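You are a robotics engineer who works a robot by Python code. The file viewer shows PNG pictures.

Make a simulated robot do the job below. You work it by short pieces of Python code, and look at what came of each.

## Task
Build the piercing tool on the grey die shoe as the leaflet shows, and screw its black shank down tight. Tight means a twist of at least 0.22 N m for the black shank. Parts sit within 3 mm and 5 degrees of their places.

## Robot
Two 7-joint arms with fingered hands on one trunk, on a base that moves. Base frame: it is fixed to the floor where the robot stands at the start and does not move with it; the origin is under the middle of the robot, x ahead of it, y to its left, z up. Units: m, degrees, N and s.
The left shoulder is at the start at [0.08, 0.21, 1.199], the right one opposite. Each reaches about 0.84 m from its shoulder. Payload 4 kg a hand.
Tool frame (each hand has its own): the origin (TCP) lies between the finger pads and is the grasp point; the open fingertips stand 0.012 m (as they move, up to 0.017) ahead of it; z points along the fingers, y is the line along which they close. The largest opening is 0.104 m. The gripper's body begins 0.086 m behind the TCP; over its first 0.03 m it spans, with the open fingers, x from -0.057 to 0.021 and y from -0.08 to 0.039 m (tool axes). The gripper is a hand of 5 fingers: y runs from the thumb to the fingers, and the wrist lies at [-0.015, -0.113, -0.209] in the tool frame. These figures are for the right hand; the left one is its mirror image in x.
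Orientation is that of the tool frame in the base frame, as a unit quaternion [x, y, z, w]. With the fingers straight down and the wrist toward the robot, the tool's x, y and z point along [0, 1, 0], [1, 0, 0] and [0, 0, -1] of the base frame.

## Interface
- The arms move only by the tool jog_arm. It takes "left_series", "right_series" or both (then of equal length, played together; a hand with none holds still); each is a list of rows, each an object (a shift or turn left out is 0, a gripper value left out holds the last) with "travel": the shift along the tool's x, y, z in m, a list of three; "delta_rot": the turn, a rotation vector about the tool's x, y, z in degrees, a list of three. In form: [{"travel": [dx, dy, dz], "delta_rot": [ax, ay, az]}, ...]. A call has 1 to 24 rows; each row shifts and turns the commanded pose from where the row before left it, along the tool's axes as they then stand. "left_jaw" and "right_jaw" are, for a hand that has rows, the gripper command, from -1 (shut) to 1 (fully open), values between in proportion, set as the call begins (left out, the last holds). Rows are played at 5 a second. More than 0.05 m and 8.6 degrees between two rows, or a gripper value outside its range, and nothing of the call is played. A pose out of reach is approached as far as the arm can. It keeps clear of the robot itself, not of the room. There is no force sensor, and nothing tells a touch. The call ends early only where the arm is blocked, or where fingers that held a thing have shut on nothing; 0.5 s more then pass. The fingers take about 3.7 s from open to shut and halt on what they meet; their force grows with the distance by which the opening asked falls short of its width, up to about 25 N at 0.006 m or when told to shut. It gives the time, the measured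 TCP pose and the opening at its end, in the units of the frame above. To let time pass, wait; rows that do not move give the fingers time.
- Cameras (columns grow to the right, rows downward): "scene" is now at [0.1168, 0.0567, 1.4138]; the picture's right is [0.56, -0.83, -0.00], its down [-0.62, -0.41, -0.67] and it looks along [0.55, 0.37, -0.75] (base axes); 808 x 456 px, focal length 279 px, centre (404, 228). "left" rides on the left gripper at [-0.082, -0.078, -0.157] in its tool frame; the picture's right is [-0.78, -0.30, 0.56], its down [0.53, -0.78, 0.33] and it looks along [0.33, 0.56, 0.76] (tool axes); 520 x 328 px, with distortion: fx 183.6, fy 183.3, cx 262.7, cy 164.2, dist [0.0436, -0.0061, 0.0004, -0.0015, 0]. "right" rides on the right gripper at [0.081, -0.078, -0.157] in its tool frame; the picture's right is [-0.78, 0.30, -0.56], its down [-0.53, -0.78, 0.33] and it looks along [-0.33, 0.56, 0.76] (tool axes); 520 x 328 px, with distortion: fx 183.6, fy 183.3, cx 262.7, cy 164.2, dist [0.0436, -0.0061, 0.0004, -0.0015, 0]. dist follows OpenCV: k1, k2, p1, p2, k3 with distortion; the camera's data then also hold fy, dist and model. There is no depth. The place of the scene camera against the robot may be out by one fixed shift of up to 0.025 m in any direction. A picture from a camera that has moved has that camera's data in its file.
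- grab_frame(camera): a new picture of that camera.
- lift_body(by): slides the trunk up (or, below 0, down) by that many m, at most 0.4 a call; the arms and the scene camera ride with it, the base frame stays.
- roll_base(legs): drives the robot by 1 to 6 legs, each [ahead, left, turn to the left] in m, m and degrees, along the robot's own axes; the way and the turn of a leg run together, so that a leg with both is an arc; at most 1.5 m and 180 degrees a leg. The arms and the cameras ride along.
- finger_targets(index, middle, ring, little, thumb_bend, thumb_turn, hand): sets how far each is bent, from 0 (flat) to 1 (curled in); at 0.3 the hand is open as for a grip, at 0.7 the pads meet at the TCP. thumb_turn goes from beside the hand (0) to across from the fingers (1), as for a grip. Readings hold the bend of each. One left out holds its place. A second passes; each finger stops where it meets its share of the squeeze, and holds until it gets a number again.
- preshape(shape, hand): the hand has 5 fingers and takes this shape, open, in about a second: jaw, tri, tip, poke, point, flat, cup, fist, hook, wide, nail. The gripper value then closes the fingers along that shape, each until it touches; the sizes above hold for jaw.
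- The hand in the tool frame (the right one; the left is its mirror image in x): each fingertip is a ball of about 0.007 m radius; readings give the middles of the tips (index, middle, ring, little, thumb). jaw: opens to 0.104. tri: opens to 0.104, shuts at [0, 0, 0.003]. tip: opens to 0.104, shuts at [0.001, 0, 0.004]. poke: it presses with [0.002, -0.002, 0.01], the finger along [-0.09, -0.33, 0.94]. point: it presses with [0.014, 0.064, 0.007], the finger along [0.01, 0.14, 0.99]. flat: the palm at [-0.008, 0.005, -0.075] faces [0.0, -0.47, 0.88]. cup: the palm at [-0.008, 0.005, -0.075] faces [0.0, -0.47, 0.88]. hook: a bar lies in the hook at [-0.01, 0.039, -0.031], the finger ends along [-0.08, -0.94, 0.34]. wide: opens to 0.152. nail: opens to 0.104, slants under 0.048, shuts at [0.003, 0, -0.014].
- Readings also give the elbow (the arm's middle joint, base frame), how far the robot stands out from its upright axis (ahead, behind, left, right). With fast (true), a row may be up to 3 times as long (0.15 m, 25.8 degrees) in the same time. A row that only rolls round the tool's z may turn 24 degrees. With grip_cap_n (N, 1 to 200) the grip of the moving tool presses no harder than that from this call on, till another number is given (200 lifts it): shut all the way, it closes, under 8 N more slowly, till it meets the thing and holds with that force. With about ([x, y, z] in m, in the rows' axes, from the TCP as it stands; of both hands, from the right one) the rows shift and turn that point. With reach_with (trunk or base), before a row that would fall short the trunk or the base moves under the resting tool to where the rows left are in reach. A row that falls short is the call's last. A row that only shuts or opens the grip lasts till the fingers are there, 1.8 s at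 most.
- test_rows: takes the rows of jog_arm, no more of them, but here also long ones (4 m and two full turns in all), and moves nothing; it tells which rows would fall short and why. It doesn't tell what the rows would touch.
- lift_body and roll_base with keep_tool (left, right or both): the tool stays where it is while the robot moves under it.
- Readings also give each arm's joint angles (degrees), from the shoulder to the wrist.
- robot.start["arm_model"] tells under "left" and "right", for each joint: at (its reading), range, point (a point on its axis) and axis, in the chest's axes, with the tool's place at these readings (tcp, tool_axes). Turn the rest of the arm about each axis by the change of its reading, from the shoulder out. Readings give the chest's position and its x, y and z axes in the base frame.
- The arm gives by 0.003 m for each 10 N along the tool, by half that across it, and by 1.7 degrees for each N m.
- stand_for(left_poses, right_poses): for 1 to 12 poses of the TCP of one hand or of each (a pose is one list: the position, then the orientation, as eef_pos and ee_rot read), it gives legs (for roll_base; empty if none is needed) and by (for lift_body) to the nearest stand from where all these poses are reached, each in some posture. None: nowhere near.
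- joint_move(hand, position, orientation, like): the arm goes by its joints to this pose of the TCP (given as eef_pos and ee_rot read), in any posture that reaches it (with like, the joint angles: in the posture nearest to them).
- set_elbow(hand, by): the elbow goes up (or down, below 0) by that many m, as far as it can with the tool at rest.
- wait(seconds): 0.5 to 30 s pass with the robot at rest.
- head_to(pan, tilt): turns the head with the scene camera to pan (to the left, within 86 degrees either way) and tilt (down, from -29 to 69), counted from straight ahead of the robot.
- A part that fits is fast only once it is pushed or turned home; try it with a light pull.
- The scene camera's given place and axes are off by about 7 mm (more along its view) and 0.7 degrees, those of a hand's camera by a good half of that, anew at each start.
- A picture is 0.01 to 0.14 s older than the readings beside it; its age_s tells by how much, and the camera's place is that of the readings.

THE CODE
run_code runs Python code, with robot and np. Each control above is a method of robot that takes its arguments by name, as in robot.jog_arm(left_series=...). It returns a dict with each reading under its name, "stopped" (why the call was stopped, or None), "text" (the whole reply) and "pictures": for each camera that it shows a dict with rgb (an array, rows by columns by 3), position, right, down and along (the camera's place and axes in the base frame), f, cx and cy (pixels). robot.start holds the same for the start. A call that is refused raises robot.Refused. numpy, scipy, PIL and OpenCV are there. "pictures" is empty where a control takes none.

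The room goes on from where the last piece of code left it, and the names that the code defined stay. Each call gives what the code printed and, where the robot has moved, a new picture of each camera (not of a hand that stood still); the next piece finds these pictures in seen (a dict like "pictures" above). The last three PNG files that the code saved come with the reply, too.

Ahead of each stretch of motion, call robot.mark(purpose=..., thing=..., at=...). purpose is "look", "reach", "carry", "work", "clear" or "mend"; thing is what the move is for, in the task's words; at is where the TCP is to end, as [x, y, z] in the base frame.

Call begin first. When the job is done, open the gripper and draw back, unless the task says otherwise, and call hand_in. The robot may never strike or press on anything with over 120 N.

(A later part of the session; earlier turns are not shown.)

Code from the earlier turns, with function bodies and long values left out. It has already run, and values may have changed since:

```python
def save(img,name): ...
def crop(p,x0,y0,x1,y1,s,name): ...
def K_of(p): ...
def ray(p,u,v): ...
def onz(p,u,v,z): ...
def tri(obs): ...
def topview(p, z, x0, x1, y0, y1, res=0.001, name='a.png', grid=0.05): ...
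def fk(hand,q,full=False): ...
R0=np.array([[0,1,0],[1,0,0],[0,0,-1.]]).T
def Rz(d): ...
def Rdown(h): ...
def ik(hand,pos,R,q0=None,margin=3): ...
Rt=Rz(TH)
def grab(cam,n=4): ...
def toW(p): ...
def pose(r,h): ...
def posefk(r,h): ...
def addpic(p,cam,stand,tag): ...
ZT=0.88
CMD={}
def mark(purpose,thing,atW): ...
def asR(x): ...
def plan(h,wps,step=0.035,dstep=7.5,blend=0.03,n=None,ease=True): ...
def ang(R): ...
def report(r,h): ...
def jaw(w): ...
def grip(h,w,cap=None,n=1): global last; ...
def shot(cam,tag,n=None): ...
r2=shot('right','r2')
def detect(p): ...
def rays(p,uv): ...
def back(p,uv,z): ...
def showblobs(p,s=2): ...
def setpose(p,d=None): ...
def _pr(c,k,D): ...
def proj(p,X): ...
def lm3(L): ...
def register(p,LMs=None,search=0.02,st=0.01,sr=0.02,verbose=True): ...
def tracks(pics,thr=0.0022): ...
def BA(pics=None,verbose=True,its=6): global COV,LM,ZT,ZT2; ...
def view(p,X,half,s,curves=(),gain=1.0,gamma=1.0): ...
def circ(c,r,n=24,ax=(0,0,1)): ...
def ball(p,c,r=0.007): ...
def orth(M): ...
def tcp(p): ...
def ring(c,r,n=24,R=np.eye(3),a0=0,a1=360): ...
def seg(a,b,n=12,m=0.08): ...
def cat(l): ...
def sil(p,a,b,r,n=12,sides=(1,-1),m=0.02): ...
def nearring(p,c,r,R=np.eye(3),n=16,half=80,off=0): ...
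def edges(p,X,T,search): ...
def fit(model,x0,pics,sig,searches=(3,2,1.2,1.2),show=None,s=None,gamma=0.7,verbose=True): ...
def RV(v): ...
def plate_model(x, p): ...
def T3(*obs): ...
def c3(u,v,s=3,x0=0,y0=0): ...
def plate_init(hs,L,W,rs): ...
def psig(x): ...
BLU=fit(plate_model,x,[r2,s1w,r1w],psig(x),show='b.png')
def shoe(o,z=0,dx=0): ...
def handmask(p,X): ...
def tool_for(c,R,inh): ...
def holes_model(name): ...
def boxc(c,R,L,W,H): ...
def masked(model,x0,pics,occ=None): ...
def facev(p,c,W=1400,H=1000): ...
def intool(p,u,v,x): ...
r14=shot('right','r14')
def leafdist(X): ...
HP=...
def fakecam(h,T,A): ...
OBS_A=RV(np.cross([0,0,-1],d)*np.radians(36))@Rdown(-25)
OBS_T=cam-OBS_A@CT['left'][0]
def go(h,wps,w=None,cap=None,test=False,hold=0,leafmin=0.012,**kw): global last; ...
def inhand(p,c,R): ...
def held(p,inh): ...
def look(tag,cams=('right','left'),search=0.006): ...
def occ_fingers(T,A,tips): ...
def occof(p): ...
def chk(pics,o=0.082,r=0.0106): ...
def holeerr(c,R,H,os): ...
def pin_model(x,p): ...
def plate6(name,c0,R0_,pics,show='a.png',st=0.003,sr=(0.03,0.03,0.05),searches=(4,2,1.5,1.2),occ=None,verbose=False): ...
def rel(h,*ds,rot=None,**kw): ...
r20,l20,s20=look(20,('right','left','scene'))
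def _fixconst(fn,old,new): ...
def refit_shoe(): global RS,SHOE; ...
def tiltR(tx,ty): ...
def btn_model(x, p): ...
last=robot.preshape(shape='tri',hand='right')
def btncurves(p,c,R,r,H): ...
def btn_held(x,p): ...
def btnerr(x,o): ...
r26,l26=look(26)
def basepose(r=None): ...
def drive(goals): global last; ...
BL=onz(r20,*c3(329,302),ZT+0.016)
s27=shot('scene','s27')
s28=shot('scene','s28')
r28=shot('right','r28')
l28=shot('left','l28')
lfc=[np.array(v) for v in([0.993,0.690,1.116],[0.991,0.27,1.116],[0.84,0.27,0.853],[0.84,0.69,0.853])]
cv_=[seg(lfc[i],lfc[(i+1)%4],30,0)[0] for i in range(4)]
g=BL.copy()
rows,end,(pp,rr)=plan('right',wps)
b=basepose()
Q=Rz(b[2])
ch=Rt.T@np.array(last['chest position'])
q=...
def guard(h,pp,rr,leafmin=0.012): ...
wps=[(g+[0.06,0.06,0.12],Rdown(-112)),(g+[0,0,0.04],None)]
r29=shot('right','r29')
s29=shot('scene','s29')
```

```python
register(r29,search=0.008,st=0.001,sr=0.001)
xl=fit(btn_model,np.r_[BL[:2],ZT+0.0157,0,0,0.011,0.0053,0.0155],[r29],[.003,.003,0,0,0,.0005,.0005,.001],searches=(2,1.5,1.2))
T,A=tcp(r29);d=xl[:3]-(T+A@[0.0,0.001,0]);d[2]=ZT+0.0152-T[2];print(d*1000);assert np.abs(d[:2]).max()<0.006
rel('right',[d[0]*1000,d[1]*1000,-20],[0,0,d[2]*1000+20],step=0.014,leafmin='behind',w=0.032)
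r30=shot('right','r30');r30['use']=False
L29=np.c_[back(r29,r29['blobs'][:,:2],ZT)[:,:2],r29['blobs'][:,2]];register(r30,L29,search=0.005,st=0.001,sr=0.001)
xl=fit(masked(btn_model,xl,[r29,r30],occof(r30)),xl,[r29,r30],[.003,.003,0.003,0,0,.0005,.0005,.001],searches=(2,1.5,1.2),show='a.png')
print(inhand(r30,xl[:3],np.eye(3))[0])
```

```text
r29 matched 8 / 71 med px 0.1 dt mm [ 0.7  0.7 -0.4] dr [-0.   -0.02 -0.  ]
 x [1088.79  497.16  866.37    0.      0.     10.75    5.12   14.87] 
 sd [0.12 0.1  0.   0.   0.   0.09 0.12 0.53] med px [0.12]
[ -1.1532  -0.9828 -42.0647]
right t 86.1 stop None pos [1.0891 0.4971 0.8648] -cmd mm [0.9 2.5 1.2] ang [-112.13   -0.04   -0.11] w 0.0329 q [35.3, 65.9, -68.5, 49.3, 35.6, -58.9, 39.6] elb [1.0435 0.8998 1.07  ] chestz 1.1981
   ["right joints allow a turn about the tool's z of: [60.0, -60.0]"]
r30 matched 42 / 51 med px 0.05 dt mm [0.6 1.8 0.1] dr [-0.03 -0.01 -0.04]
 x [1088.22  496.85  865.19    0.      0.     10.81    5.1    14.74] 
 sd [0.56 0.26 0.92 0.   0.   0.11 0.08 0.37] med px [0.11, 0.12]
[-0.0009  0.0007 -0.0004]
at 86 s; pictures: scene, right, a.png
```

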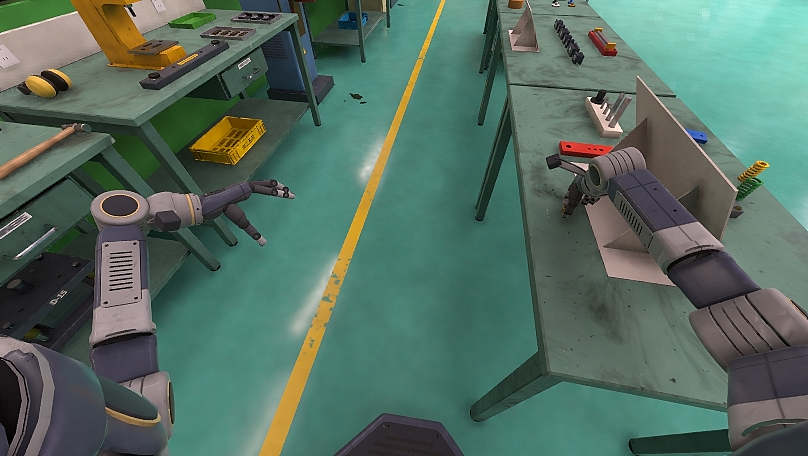

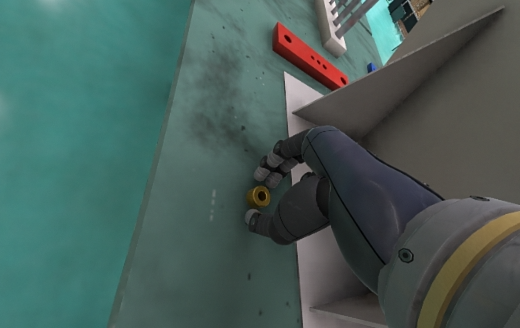

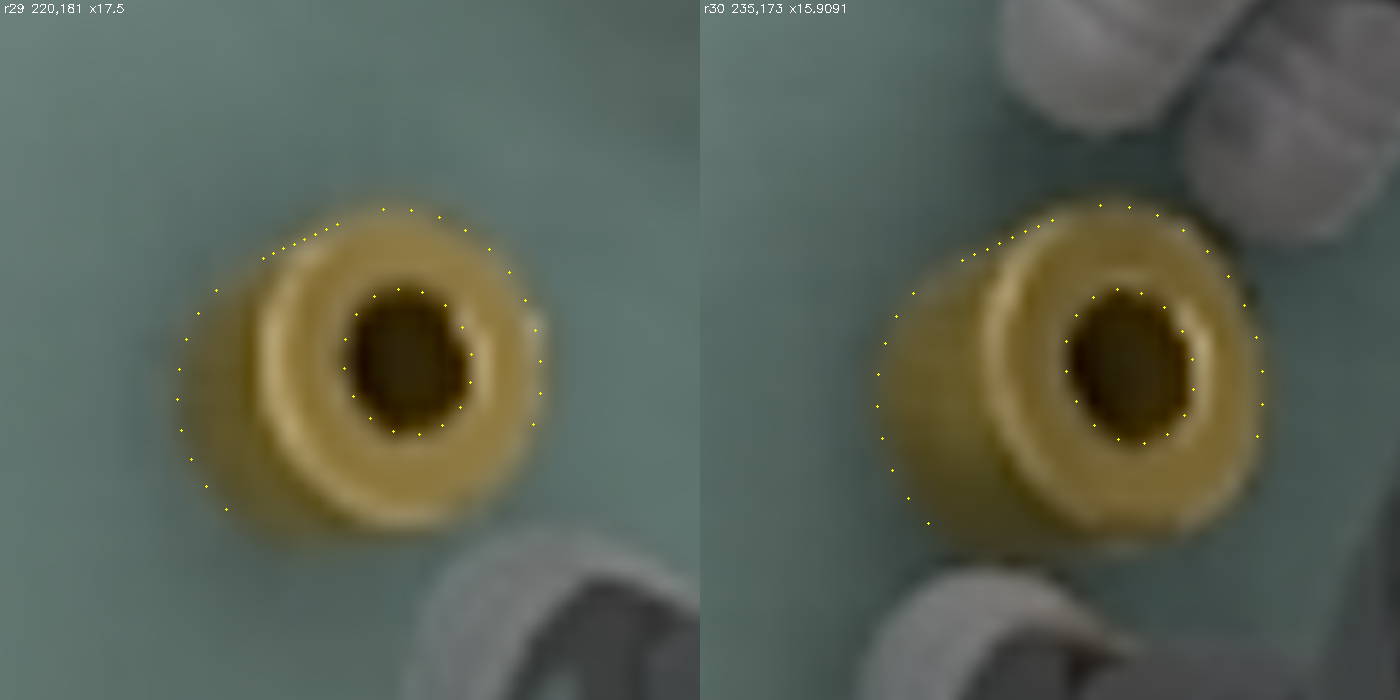

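```python
grip('right',0,cap=8,n=3)
r31=shot('right','r31');setpose(r31);r31['use']=False
mark('carry','large brass button',shoe(0.018,0.028))
p0=CMD['right'][0]
go('right',[(p0+[0,0,0.03],None),(p0+[0.015,0.03,0.07],None)],step=0.014,blend=0.015,leafmin='behind')
r32=shot('right','r32');setpose(r32);r32['use']=False
print(last['right_fingertips'])
save(np.hstack([view(p,(258,195),26,10,gamma=.7) for p in (r30,r31,r32)]),'a.png')
```

```text
right t 88.2 stop None pos [1.0892 0.4971 0.8644] -cmd mm [1.  2.5 0.8] ang [-112.13   -0.04   -0.11] w 0.0156 q [35.3, 65.8, -68.5, 49.3, 35.5, -58.8, 39.7] elb [1.0435 0.8998 1.07  ] chestz 1.1981
   ["right joints allow a turn about the tool's z of: [60.0, -60.0]"]
  tips [[0.0079, 0.0133, 0.0039], [-0.0084, 0.013, 0.0034], [-0.0248, -0.0071, -0.0631], [-0.0367, -0.0076, -0.0677], [0.0003, -0.0161, 0.003]] [0.65, 0.65, 1.0, 1.0, 0.63, 1.0]
right t 90.1 stop None pos [1.1035 0.527  0.9347] -cmd mm [0.3 2.4 1.1] ang [-112.13   -0.15   -0.07] w 0.0157 q [40.8, 69.0, -67.8, 65.0, 36.6, -71.6, 43.3] elb [1.0169 0.9152 1.0852] chestz 1.1989
   ["right joints allow a turn about the tool's z of: [80.0, -80.0]"]
[[0.0084, 0.0125, 0.0024], [-0.0084, 0.013, 0.0034], [-0.0253, -0.0057, -0.0658], [-0.0373, -0.006, -0.0702], [0.0003, -0.0161, 0.003]]
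at 90 s; pictures: scene, right, a.png
```

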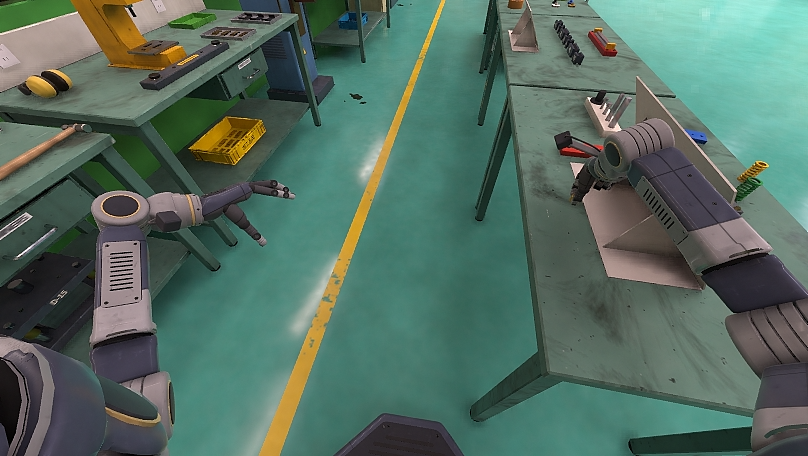

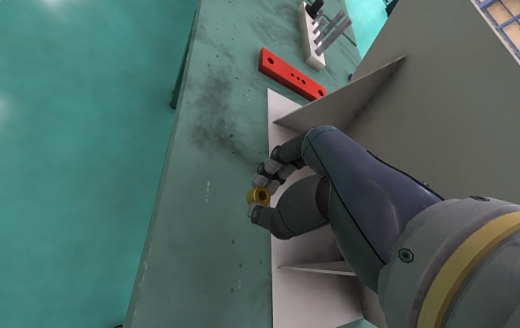

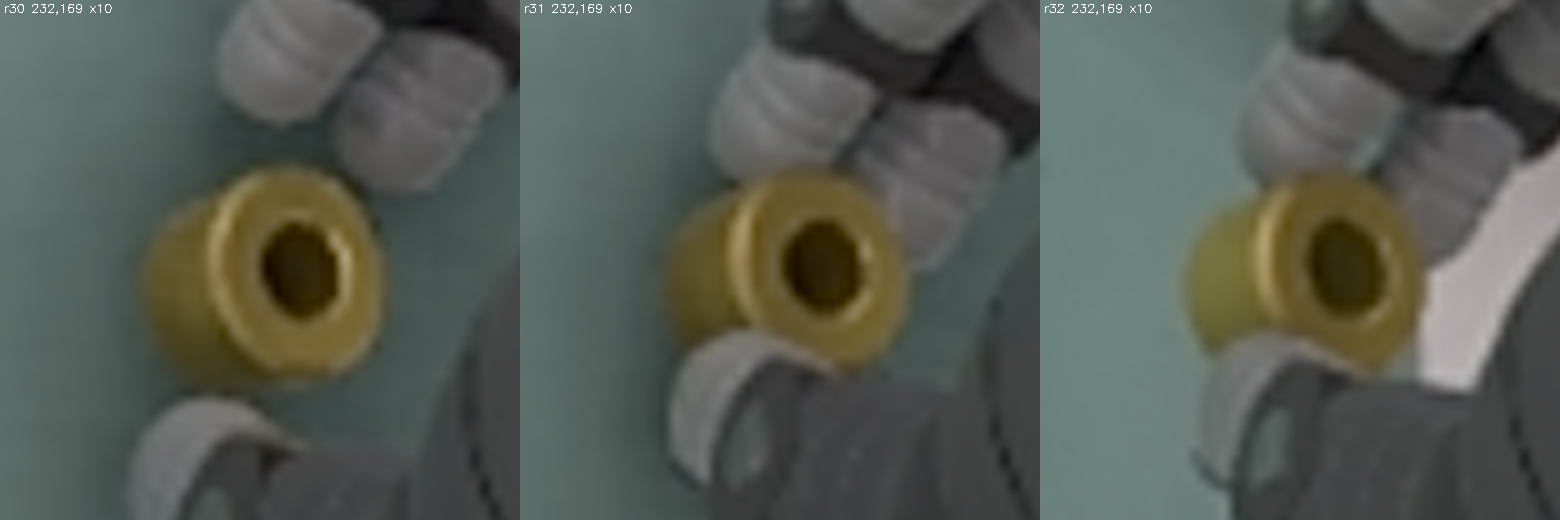

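```python
def go2(wl,wr,n,jl=None,jr=None,test=False,**kw):
    global last
    rl,el,_=plan('left',wl,n=n,**kw);rr_,er,_=plan('right',wr,n=n,**kw)
    if test: print(robot.test_rows(left_series=rl,right_series=rr_)['text']);return
    a={}
    if jl is not None: a['left_jaw']=jaw(jl)
    if jr is not None: a['right_jaw']=jaw(jr)
    last=robot.jog_arm(left_series=rl,right_series=rr_,**a);CMD['left']=list(el);CMD['right']=list(er)
    report(last,'left');report(last,'right')
    if last['stopped']:
        for h in CMD: CMD[h]=list(pose(last,h))
        raise RuntimeError(last['stopped'])
HOME=np.array([0.305,0.23,0]);b=basepose();Q=Rz(b[2]);B3=np.r_[b[:2],0]
wl=[(B3+Q@(OBS_T-HOME),Q@OBS_A)]
wr=[([1.18,0.60,0.98],None),(B3+Q@[0.40,0.02,0.98],Q@Rdown(0))];print(wl[0][0],wr[1][0])
go2(wl,wr,13,test=True)
go2(wl,wr,13)
assert last['right_grip_width']>0.012
drive([(1.0,1.38,-90),(0.57,1.38,-90),(0.14,0.95,0)])
```

```text
[1.7465 0.7684 0.9392] [1.4441 0.7995 0.98  ]
every row is in reach
left fingertips at the last pose, as now bent (base frame): [[1.363, 1.277, 0.962], [1.378, 1.274, 0.955], [1.395, 1.272, 0.951], [1.417, 1.279, 0.959], [1.364, 1.384, 0.914]]
right fingertips at the last pose, as now bent (base frame): [[1.087, 1.245, 0.977], [1.071, 1.239, 0.976], [1.05, 1.25, 1.046], [1.038, 1.246, 1.05], [1.069, 1.269, 0.977]]
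left t 93.8 stop None pos [1.7447 0.7747 0.9399] -cmd mm [-1.8  6.3  0.7] ang [-116.86  -11.09   34.3 ] w 0.1038 q [82.8, 26.4, -43.4, 94.3, 82.6, -89.2, -36.1] elb [1.748  1.1286 0.9239] chestz 1.1984
   ["left joints allow a turn about the tool's z of: [140.0, -190.0]", "right joints allow a turn about the tool's z of: [90.0, -240.0]"]
right t 93.8 stop None pos [1.4448 0.8028 0.9787] -cmd mm [ 0.7  3.3 -1.3] ang [-88.62  -0.19   0.26] w 0.0157 q [10.0, 75.2, -82.8, 113.9, 40.7, -107.1, 91.7] elb [1.1458 0.8342 1.1215] chestz 1.1984
   ["left joints allow a turn about the tool's z of: [140.0, -190.0]", "right joints allow a turn about the tool's z of: [90.0, -240.0]"]
legs [[-0.186, -0.412, -1.4], [-0.0, -0.43, 0.0], [0.0, -0.675, 90.0]] now [0.1319 0.9462 2.3   ] None 102.9
left t 102.9 stop None pos [0.5544 1.2825 0.9387] -cmd mm [-2.7 -2.6 -0.5] ang [-18.63 -33.59 -13.65] w 0.1038 q [82.8, 26.4, -43.4, 94.3, 82.6, -89.2, -36.1] elb [0.1989 1.2815 0.9254] chestz 1.2
   ['cut short: leg 3']
right t 102.9 stop None pos [0.5302 0.9795 0.9791] -cmd mm [-0.6 -2.7 -0.9] ang [ 2.13 -0.07  0.09] w 0.0165 q [10.3, 75.0, -82.7, 114.0, 40.8, -106.9, 91.5] elb [0.5049 0.6791 1.1189] chestz 1.2
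   ['cut short: leg 3']
at 103 s; pictures: scene, right, left
```

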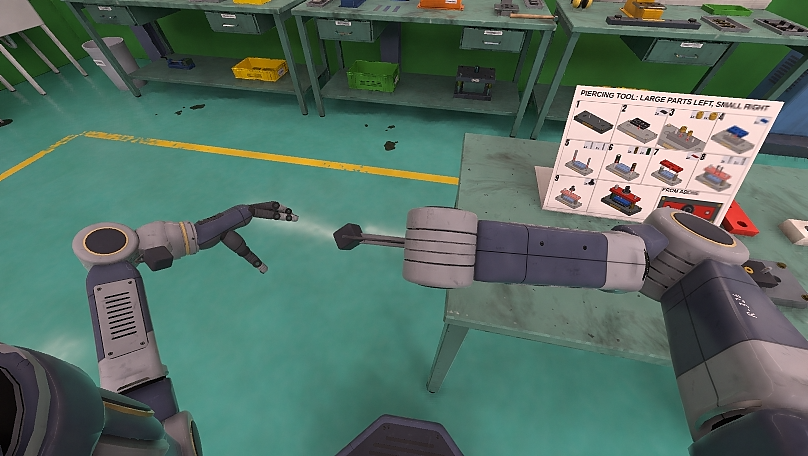

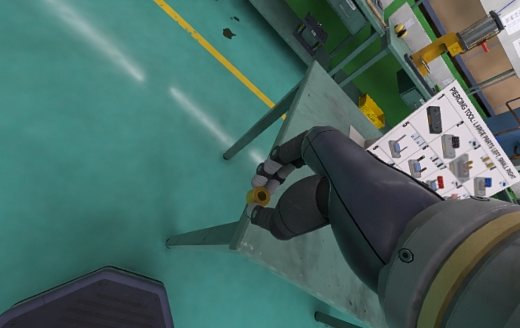

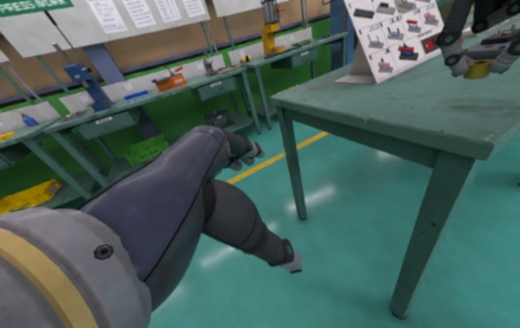

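```python
drive([tuple(HOME)])
r33,l33,s33=look(33,('right','left','scene'),search=0.012)
print(tcp(l33)[0]-CMD['left'][0],tcp(l33)[0]-OBS_T)
CH=Rt.T@np.array(last['chest position']);print(CH)
```

```text
legs [[0.159, -0.72, -2.3]] now [0.3101 0.2456 0.9   ] None 107.0
left t 107.0 stop None pos [0.7431 0.5699 0.9395] -cmd mm [-0.3 -4.1  0.3] ang [-20.23 -33.94 -12.74] w 0.1038 q [82.8, 26.4, -43.4, 94.4, 82.6, -89.2, -36.1] elb [0.3883 0.5803 0.9251] chestz 1.1993
right t 107.0 stop None pos [0.7102 0.2701 0.9783] -cmd mm [ 0.5 -1.8 -1.7] ang [ 0.64 -0.07  0.09] w 0.0165 q [10.3, 75.0, -82.7, 114.0, 40.8, -107.0, 91.5] elb [ 0.6743 -0.029   1.118 ] chestz 1.1993
r33 matched 39 / 50 med px 0.06 dt mm [-0.3  0.5 -0.4] dr [ 0.04 -0.02 -0.  ]
  tcp [0.7104 0.2695 0.9789] [ 0.68 -0.1  -0.05] -cmd [ 0.7 -2.3 -1.1] over table 128.2
l33 matched 20 / 21 med px 0.05 dt mm [ 1.4 -0.4  0.5] dr [-0.01 -0.12 -0.04]
s33 matched 113 / 213 med px 0.06 dt mm [ 0.   0.1 -0.2] dr [ 0.   -0.01 -0.  ]
[ 0.0011 -0.0039 -0.0003] [ 0.0011  0.0185 -0.0003]
[0.3128 0.248  1.1993]
at 107 s; pictures: scene, right, left
```

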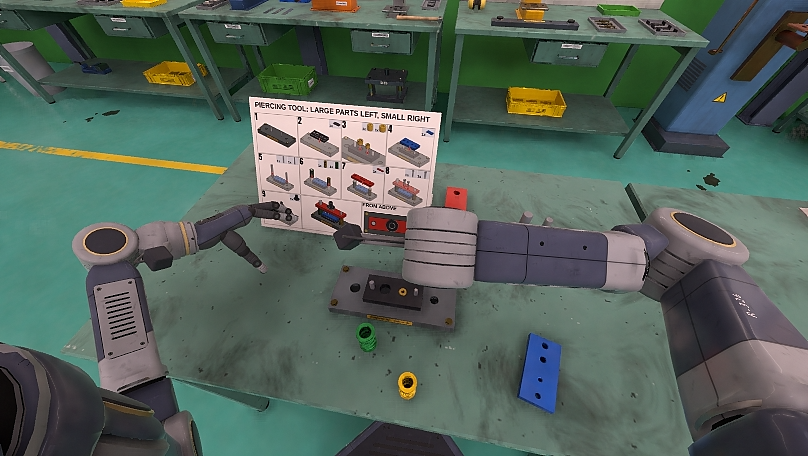

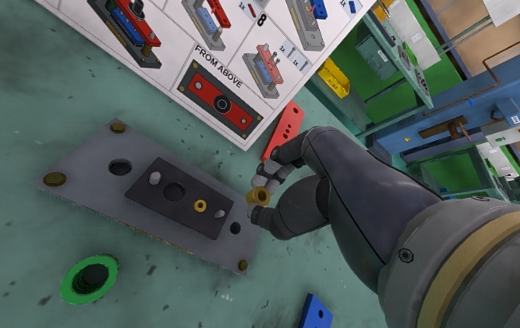

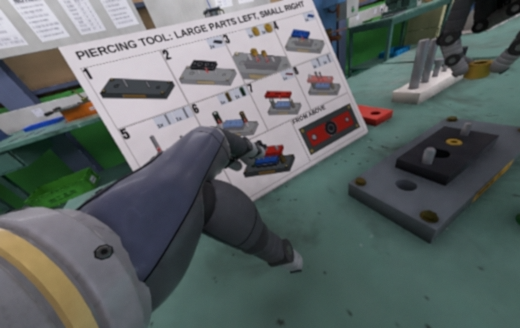

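```python
CMD['right'][0]=tcp(r33)[0];CMD['left'][0]=tcp(l33)[0]
BLd=np.array([0.0109,0.0052,0.0155])
inh=(np.array([-0.0004,0.0008,-0.0014]),Rdown(0).T)
x=fit(btn_held,np.r_[held(r33,inh)[0],0,0,BLd],[r33,l33],[.001,.001,.001,.05,.05,.0002,.0003,.0003],searches=(2,1.5,1.2),show='b.png')
inh=inhand(r33,x[:3],tiltR(*x[3:5]));print(inh[0],np.degrees(x[3:5]))
xh=fit(lambda x,p:ring(x[:3],x[3],32),np.r_[shoe(0.018,0.016),0.0112],[r33,r26,s33],[.001,.001,0,.0005],searches=(1.5,1.2));print('hole',(xh[:3]-shoe(0.018,0.016))*1000)
d=shoe(0.018,0.016+0.0157+0.005)-x[:3];print(d);assert np.linalg.norm(d-[-0.013,0.07,-0.068])<0.01
p0=CMD['right'][0]
go('right',[(p0+d+[0,0,0.03],None),(p0+d,None)],step=0.022,blend=0.015)
r34,l34=look(34)
x=fit(btn_held,np.r_[held(r34,inh)[0],x[3:5],BLd],[r34,l34],[.001,.001,.001,.02,.02,.0002,.0003,.0003],searches=(2,1.5,1.2),show='a.png');btnerr(x,0.018)
print((held(r34,inh)[0]-shoe(0.018,0.016))*1000);chk([r34,l34])
```

```text
x [710.5  269.16 980.74  -1.06  17.83  10.28   5.49  16.09] 
 sd [ 0.13  0.15  0.13 12.69 16.85  0.12  0.1   0.18] med px [0.09, 0.16]
[-0.0004  0.0001 -0.0019] [-0.0609  1.0214]
 x [697.61 339.83 891.35  11.51] 
 sd [0.08 0.1  0.   0.06] med px [0.23, 0.16, 0.23]
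hole [-0.696   0.1862  0.    ]
[-0.0122  0.0705 -0.0687]
right t 108.6 stop None pos [0.6983 0.337  0.9103] -cmd mm [ 0.1 -3.   0.1] ang [0.64 0.   0.  ] w 0.0165 q [-3.2, 72.0, -92.2, 101.2, 35.6, -99.8, 101.0] elb [0.6781 0.0365 1.1056] chestz 1.1979
   ["right joints allow a turn about the tool's z of: [90.0, -240.0]"]
r34 matched 25 / 33 med px 0.05 dt mm [-0.9  0.9 -0.8] dr [-0.02  0.02 -0.01]
  tcp [0.6994 0.3387 0.9098] [ 0.6  -0.06 -0.06] -cmd [ 1.2 -1.3 -0.4] over table 59.2
l34 matched 16 / 19 med px 0.07 dt mm [ 0.7 -0.9  0.1] dr [-0.01 -0.01 -0.03]
 x [699.17 338.73 912.04 -11.9    7.74  10.71   5.15  15.55] 
 sd [ 0.12  0.19  0.2  12.5  18.12  0.13  0.1   0.21] med px [0.15, 0.14]
  top [ 0.86 -0.91 20.7 ] bottom [ 0.74 -1.1   5.15] tilt [-0.7  0.4]
[ 1.2334 -1.3019 20.3409]
  chk r34 [0.16 0.09] 10.72
  chk l34 [ 0.05 -0.21] 10.52
at 109 s; pictures: scene, right, b.png, a.png
```

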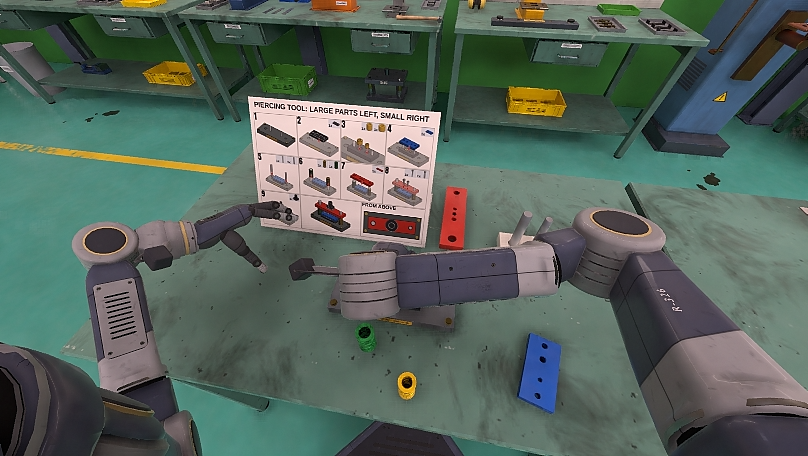

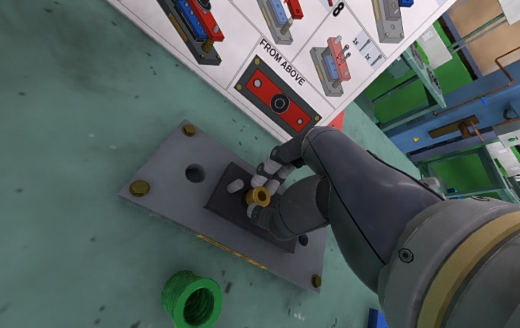

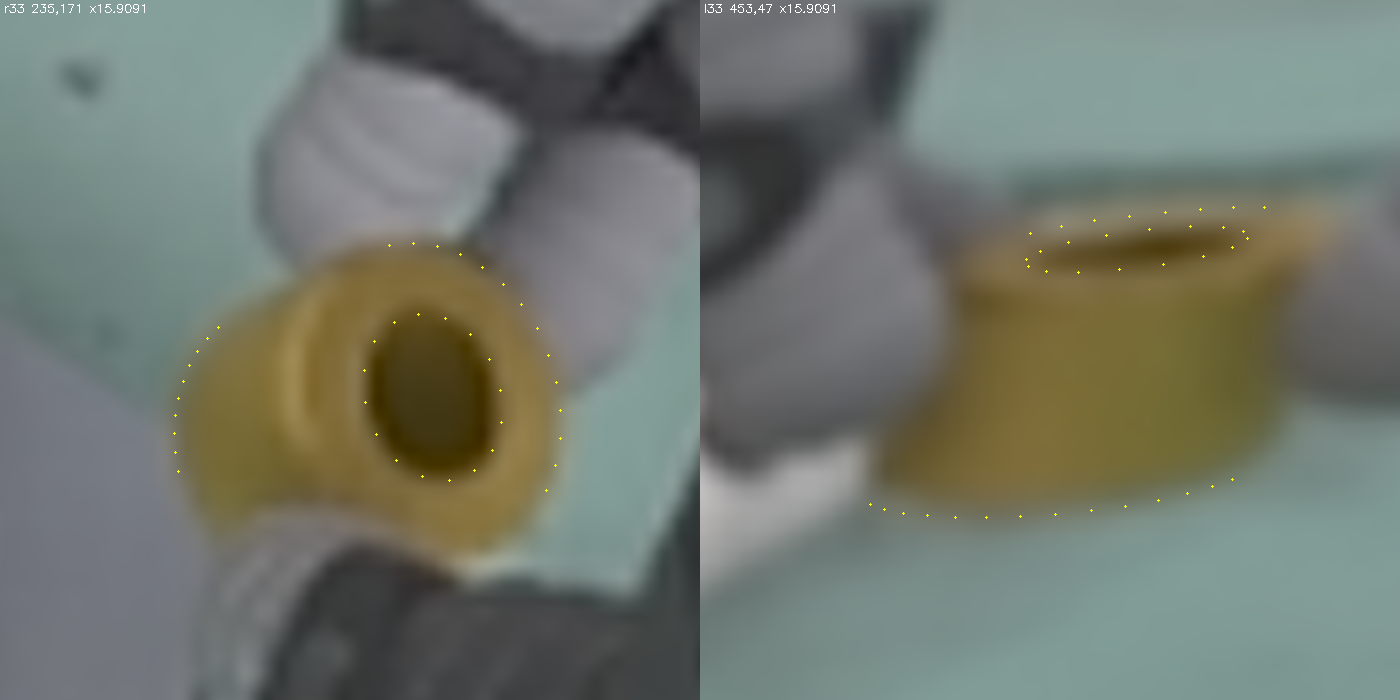

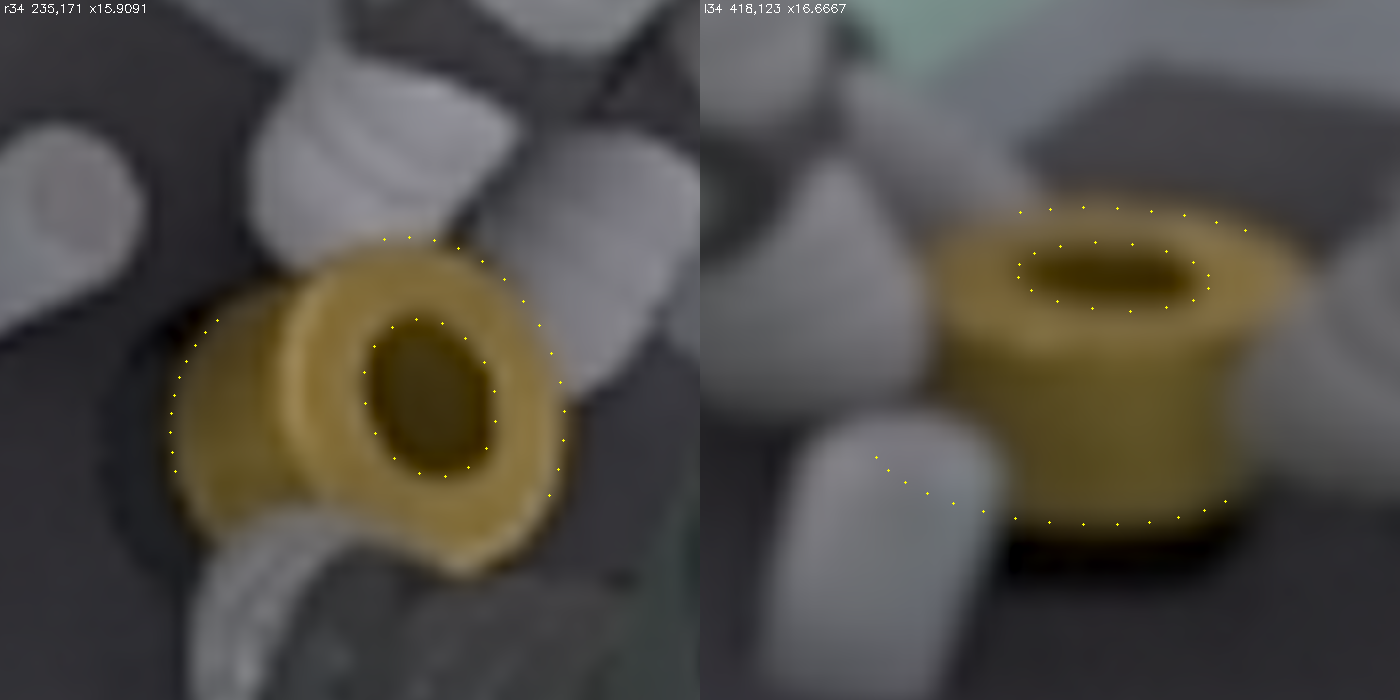

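```python
inh=inhand(r34,x[:3],np.eye(3))
rel('right',[-0.95,1.15,-2.8],[0,0,-4.6],step=0.003,ease=False)
r35,l35=look(35)
x=fit(btn_held,np.r_[held(r35,inh)[0],0,0,BLd],[r35,l35],[.001,.001,.001,.01,.01,.0002,.0003,.001],searches=(2,1.5,1.2),show='a.png');btnerr(x,0.018)
```

```text
right t 109.4 stop None pos [0.6977 0.3398 0.9024] -cmd mm [ 0.5 -1.3 -0.4] ang [ 0.73 -0.03 -0.16] w 0.0165 q [-3.3, 71.2, -93.0, 100.7, 34.6, -99.2, 101.3] elb [0.6763 0.0363 1.1028] chestz 1.198
   ["right joints allow a turn about the tool's z of: [90.0, -240.0]"]
r35 matched 22 / 30 med px 0.06 dt mm [-0.9 -0.3 -0.7] dr [-0.02 -0.01  0.  ]
  tcp [0.6983 0.34   0.9028] [ 0.69 -0.06 -0.05] -cmd [ 1.  -1.1  0. ] over table 52.1
l35 matched 18 / 19 med px 0.08 dt mm [ 0.7 -1.   0.1] dr [ 0.   -0.02 -0.03]
 x [697.93 340.09 905.06   3.78   6.63  10.76   5.16  14.36] 
 sd [ 0.14  0.17  0.21  9.95 15.49  0.12  0.09  0.27] med px [0.1, 0.14]
  top [-0.38  0.45 13.72] bottom [-0.48  0.51 -0.65] tilt [0.2 0.4]
at 109 s; pictures: scene, right, a.png
```

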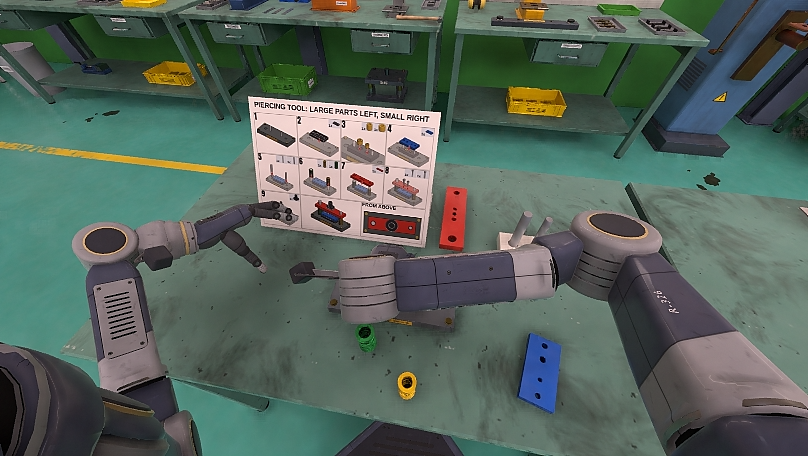

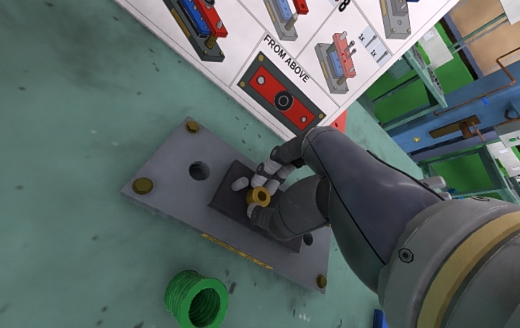

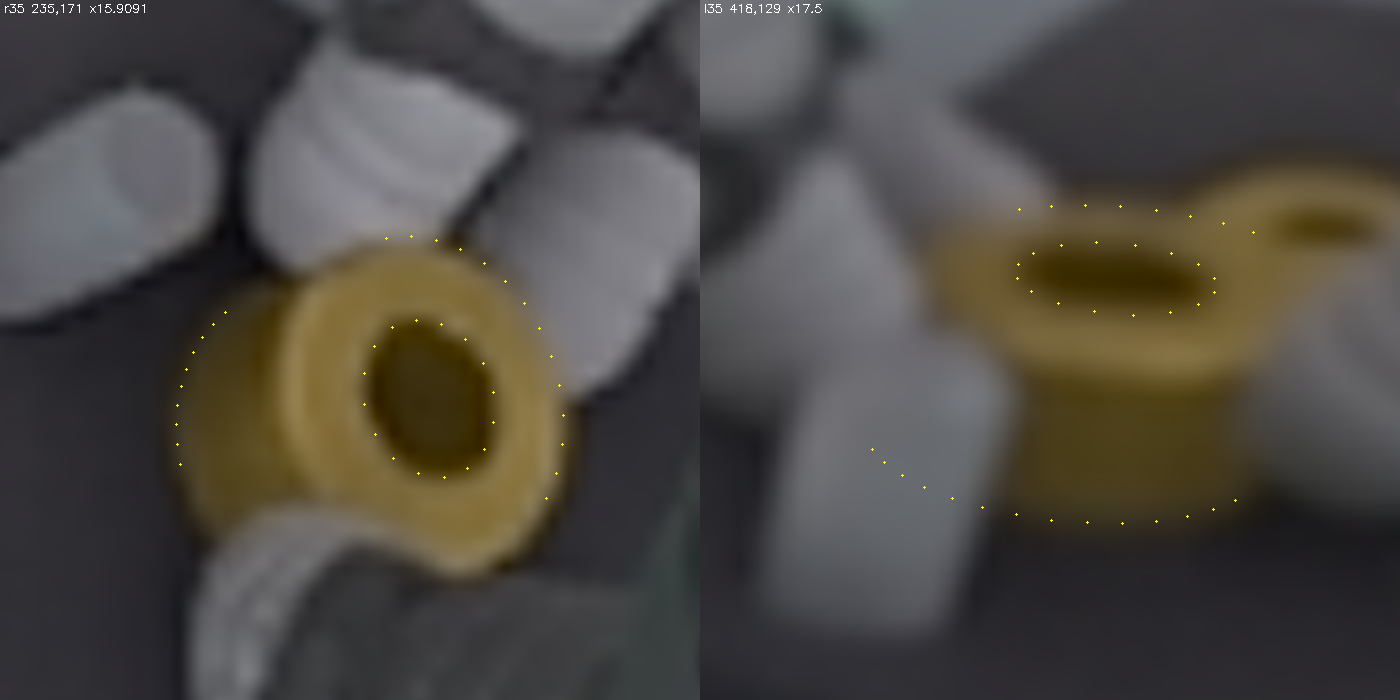

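```python
grip('right',0.031,n=2)
r36,l36,s36=look(36,('right','left','scene'))
x=fit(lambda x,p:cat([ring(x[:3],x[3],24),ring(x[:3],x[4],16)]),np.r_[shoe(0.018,0.016),0.0108,0.0052],[r36,l36],[.001]*3+[.0004]*2,searches=(1.5,1.2),show='a.png');print((x[:3]-shoe(0.018,0.016))*1000)
cU,RU=plate6('blue',BLU[:3],RV([0,0,BLU[3]]),[r2,r14,s36],sr=(0,0,.05),show=None)
def trace(h,wps,start=None,q=None,every=2):
    old=CMD[h]
    if start: CMD[h]=start
    rows,end,(pp,rr)=plan(h,wps);CMD[h]=old;b=basepose();Q=Rz(b[2]);ch=Rt.T@np.array(last['chest position']);q=last[h+'_joint angles'] if q is None else q
    for i,(p_,R_) in enumerate(zip(pp,rr)):
        q,e=ik(h,Q.T@(p_-ch),Q.T@R_,q,margin=1);J=fk(h,q,True)[2]@Q.T+ch
        if i%every==0 or i==len(pp)-1: print(p_,ang(R_)[0],q.round(),'elb',J[3].round(3),round(e,1))
hd=ang(RU@R0)[0];print(hd)
W1=[(CMD['right'][0]+[0,0,0.07],None),(cU+[0,0,0.08],hd+180),(cU,None),(cU+[0,0,0.08],None),(shoe(0,0.06),179.1),(shoe(0,0.03),None)]
trace('right',W1)
go('right',W1,test=True,step=0.1,dstep=20,ease=False)
```

```text
right t 111.1 stop None pos [0.6975 0.3398 0.9025] -cmd mm [ 0.3 -1.3 -0.3] ang [0.73 0.   0.  ] w 0.0333 q [-3.3, 71.2, -92.9, 100.7, 34.7, -99.2, 101.2] elb [0.6763 0.0363 1.1028] chestz 1.198
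   ["right joints allow a turn about the tool's z of: [90.0, -240.0]"]
  tips [[0.0089, 0.0224, 0.0037], [-0.0082, 0.0233, 0.0042], [-0.025, -0.0064, -0.0569], [-0.0365, -0.008, -0.0618], [-0.0001, -0.0243, 0.0032]] [0.58, 0.58, 0.96, 0.97, 0.57, 1.0]
r36 matched 22 / 31 med px 0.06 dt mm [-1.  -0.3 -0.6] dr [-0.01 -0.03 -0.01]
  tcp [0.698  0.3399 0.903 ] [ 0.68 -0.04  0.01] -cmd [ 0.8 -1.2  0.2] over table 52.3
l36 matched 16 / 18 med px 0.06 dt mm [ 0.6 -0.9  0.1] dr [-0.02 -0.03 -0.04]
s36 matched 114 / 220 med px 0.07 dt mm [ 0.1  0.  -0. ] dr [0.   0.01 0.  ]
 x [697.94 339.94 891.85  10.45   5.16] 
 sd [0.13 0.19 0.22 0.09 0.1 ] med px [0.15, 0.24]
[-0.3629  0.2949  0.5033]
  blue top centre [0.6007 0.0416 0.8643] yaw,tx,ty [-106.74    0.      0.  ]
-106.74
[0.6973 0.3412 0.9202] 0.9 [  -3.   73.  -91.  101.   37. -101.  100.] elb [0.681 0.041 1.11 ] 0.0
[0.6886 0.3144 0.9702] 7.37 [   3.   78.  -86.  111.   42. -103.   93.] elb [0.686 0.008 1.133] 0.0
[0.6687 0.2527 0.9644] 22.27 [ 23.  77. -90. 126.  43. -91.  79.] elb [ 0.658 -0.088  1.131] 0.0
[0.6489 0.191  0.9585] 37.16 [ 47.  78. -95. 135.  48. -72.  55.] elb [ 0.582 -0.189  1.14 ] 0.0
[0.629  0.1293 0.9526] 52.06 [  73.   83. -100.  137.   68.  -53.   17.] elb [ 0.467 -0.251  1.165] 0.0
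[0.6091 0.0677 0.9467] 66.95 [ 92.  81. -99. 132.  95. -56. -30.] elb [ 0.368 -0.258  1.155] 0.0
[0.6007 0.0416 0.8928] 73.26 [  98.   75. -110.  126.   94.  -57.  -50.] elb [ 0.341 -0.249  1.128] 0.0
[0.6019 0.0451 0.9351] 74.61 [  96.   80. -100.  128.  102.  -61.  -47.] elb [ 0.35  -0.254  1.147] 0.0
[0.6155 0.0843 0.9429] 89.41 [ 80.  80. -97. 123. 105. -65. -51.] elb [ 0.431 -0.255  1.146] 0.0
[0.6292 0.1237 0.9416] 104.31 [ 64.  79. -95. 116. 108. -69. -57.] elb [ 0.507 -0.234  1.142] 0.0
[0.6429 0.1631 0.9404] 119.2 [ 50.  79. -93. 107. 111. -74. -65.] elb [ 0.573 -0.195  1.14 ] 0.0
[0.6566 0.2025 0.9391] 134.09 [ 35.  79. -91.  97. 114. -80. -75.] elb [ 0.626 -0.144  1.14 ] 0.0
[0.6703 0.242  0.9379] 148.99 [ 21.  79. -89.  85. 116. -87. -86.] elb [ 0.664 -0.083  1.144] 0.0
[0.684  0.2814 0.9366] 163.88 [  7.  81. -88.  71. 117. -94. -98.] elb [ 0.686 -0.015  1.15 ] 0.0
[0.6973 0.3196 0.9225] 178.32 [  -6.   81.  -89.   55.  116. -102. -114.] elb [0.691 0.057 1.152] 0.0
[0.698  0.3216 0.9053] 179.1 [  -8.   80.  -90.   53.  115. -101. -116.] elb [0.689 0.062 1.145] 0.0
11 rows: every row is in reach
right fingertips at the last pose, as now bent (base frame): [[0.525, 0.526, 0.901], [0.519, 0.543, 0.901], [0.542, 0.568, 0.961], [0.539, 0.579, 0.967], [0.566, 0.55, 0.902]]
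at 111 s; pictures: scene, right, a.png
```

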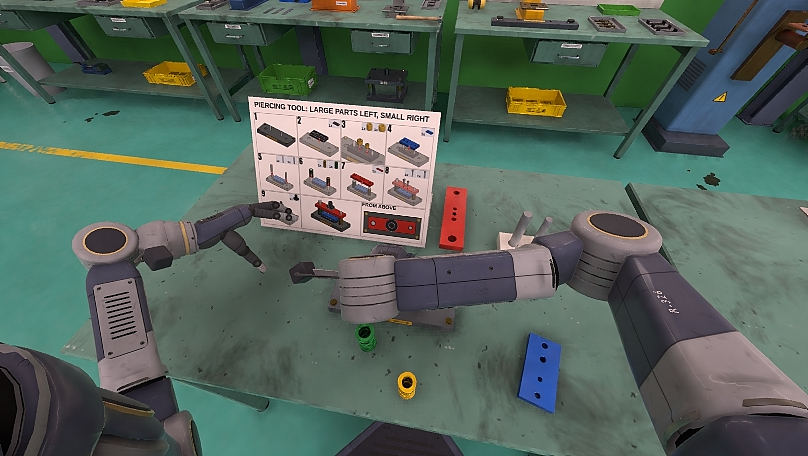

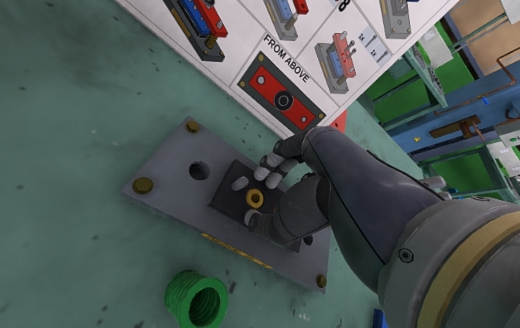

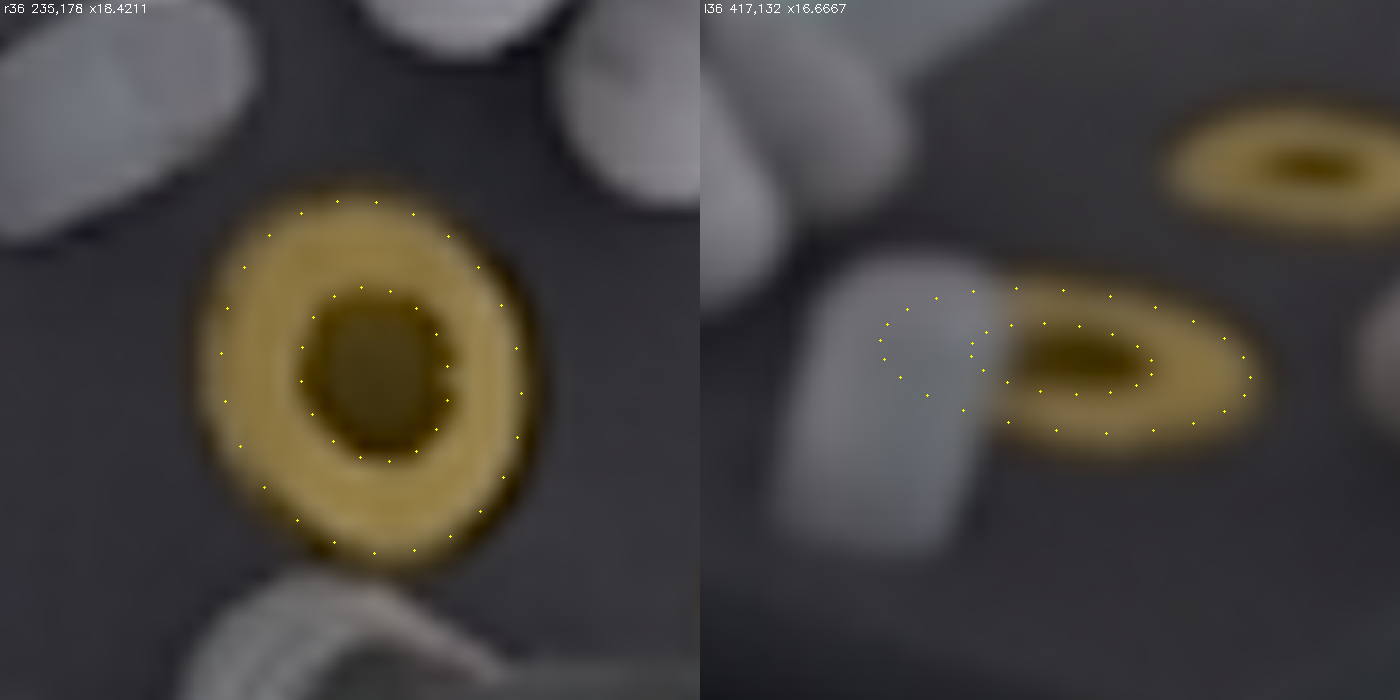

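```python
g=cU+Rdown(hd+180)@np.array([0.001,0,0]);g[2]=ZT+0.0112
mark('reach','blue stripper plate',g)
go('right',[(CMD['right'][0]+[0,0,0.07],None),(g+[0.01,0.03,0.10],hd+180),(g+[0,0,0.045],None)],step=0.045,dstep=8.3,w=0.09,cap=200)
last=robot.preshape(shape='jaw',hand='right');report(last,'right')
r37=look(37,('right',))
cU,RU=plate6('blue',cU,RU,[r37,r2,r14],sr=(0,0,.05),occ=None);print(inhand(r37,cU,RU)[0])
```

```text
right t 114.2 stop None pos [0.599  0.0401 0.9053] -cmd mm [-0.7 -1.8 -1.6] ang [73.02  0.29 -0.22] w 0.0908 q [98.2, 77.1, -107.9, 127.1, 96.6, -57.0, -50.0] elb [ 0.3373 -0.2527  1.1391] chestz 1.2002
   ["right joints allow a turn about the tool's z of: [50.0, -200.0]"]
right t 115.1 stop None pos [0.599  0.0401 0.9056] -cmd mm [-0.7 -1.8 -1.3] ang [73.14  0.07 -0.15] w 0.097 q [98.1, 77.2, -107.8, 127.2, 96.6, -57.1, -49.8] elb [ 0.3365 -0.2504  1.1415] chestz 1.2001
r37 matched 27 / 37 med px 0.07 dt mm [ 0.7 -0.6  0.3] dr [-0.1  -0.03  0.03]
  tcp [0.5997 0.0395 0.9064] [73.14  0.15 -0.19] -cmd [-0.1 -2.3 -0.4] over table 55.8
  blue top centre [0.6008 0.0416 0.8642] yaw,tx,ty [-106.66    0.      0.  ]
[-0.0004  0.0021  0.0422]
at 119 s; pictures: scene, right, a.png
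```

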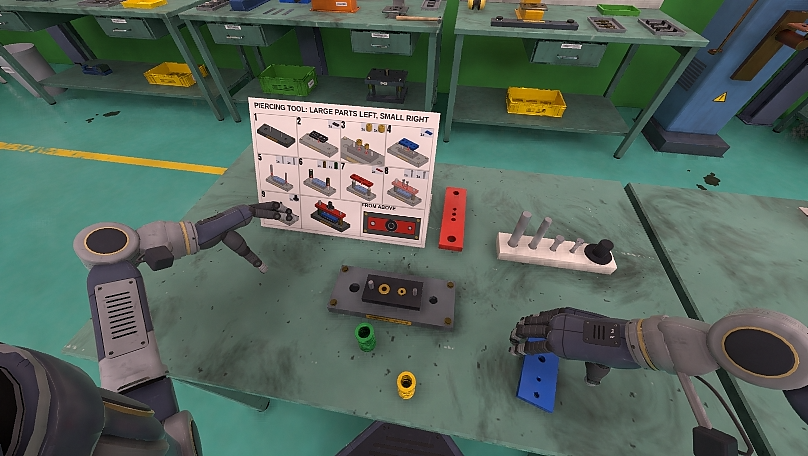

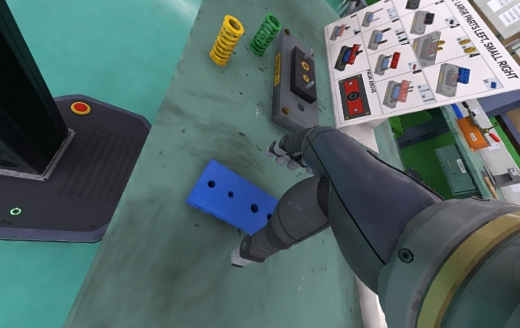

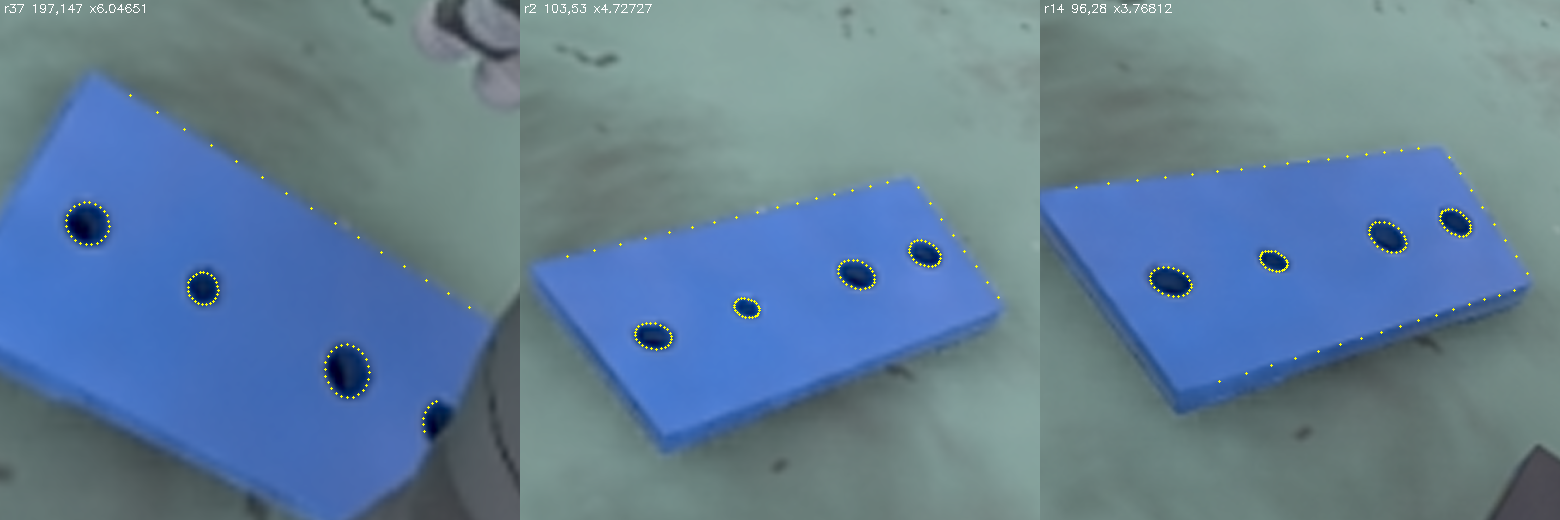

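```python
T,A=tcp(r37);d=cU-(T+A@[-0.0015,0.0,0]);d[2]=ZT+0.0092-T[2];print(d*1000)
rel('right',[d[0]*1000,d[1]*1000,-22],[0,0,d[2]*1000+22],step=0.01,w=0.066)
r38=look(38,('right',))
grip('right',0,n=4)
r39=look(39,('right',))
c,R=plate6('blue',cU,RU,[r39],st=np.array([.003,.003,0]),sr=(0,0,.05));INH=inhand(r39,c,R);print(INH[0])
save(np.hstack([view(r14,cU,(70,45),6),view(r39,(255,190),(55,45),6)]),'b.png')
```

```text
[ -0.3233   2.4797 -46.5543]
right t 121.9 stop None pos [0.597  0.0438 0.8614] -cmd mm [-2.4 -0.5  1.1] ang [73.02  0.36 -0.36] w 0.0654 q [98.4, 72.0, -116.3, 123.3, 89.5, -52.9, -52.9] elb [ 0.3387 -0.2474  1.1177] chestz 1.2003
   ["right joints allow a turn about the tool's z of: [120.0, -230.0]"]
r38 matched 22 / 29 med px 0.07 dt mm [ 0.6 -0.9  0.8] dr [0.02 0.02 0.03]
  tcp [0.5996 0.0428 0.8619] [73.16  0.32 -0.27] -cmd [ 0.2 -1.5  1.6] over table 11.3
right t 123.9 stop None pos [0.5966 0.0434 0.8613] -cmd mm [-2.8 -0.9  1. ] ang [73.14  0.18 -0.18] w 0.0449 q [98.2, 72.1, -116.3, 123.3, 89.4, -53.1, -52.7] elb [ 0.3392 -0.2452  1.114 ] chestz 1.1996
   ["right joints allow a turn about the tool's z of: [120.0, -230.0]"]
  tips [[0.0056, 0.0313, 0.0037], [-0.011, 0.0327, 0.0044], [-0.0283, 0.0321, -0.0001], [-0.0431, 0.0266, -0.012], [-0.0007, -0.033, 0.0035]] [0.52, 0.51, 0.51, 0.57, 0.55, 1.0]
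r39 matched 22 / 26 med px 0.06 dt mm [ 0.5 -0.3  0.9] dr [ 0.02 -0.02  0.06]
  tcp [0.5991 0.0424 0.8618] [73.22  0.15 -0.16] -cmd [-0.3 -1.9  1.5] over table 11.1
  blue top centre [0.6006 0.0417 0.8642] yaw,tx,ty [-106.88    0.      0.  ]
[-0.0016 -0.0002 -0.0024]
at 124 s; pictures: scene, right, a.png, b.png
```

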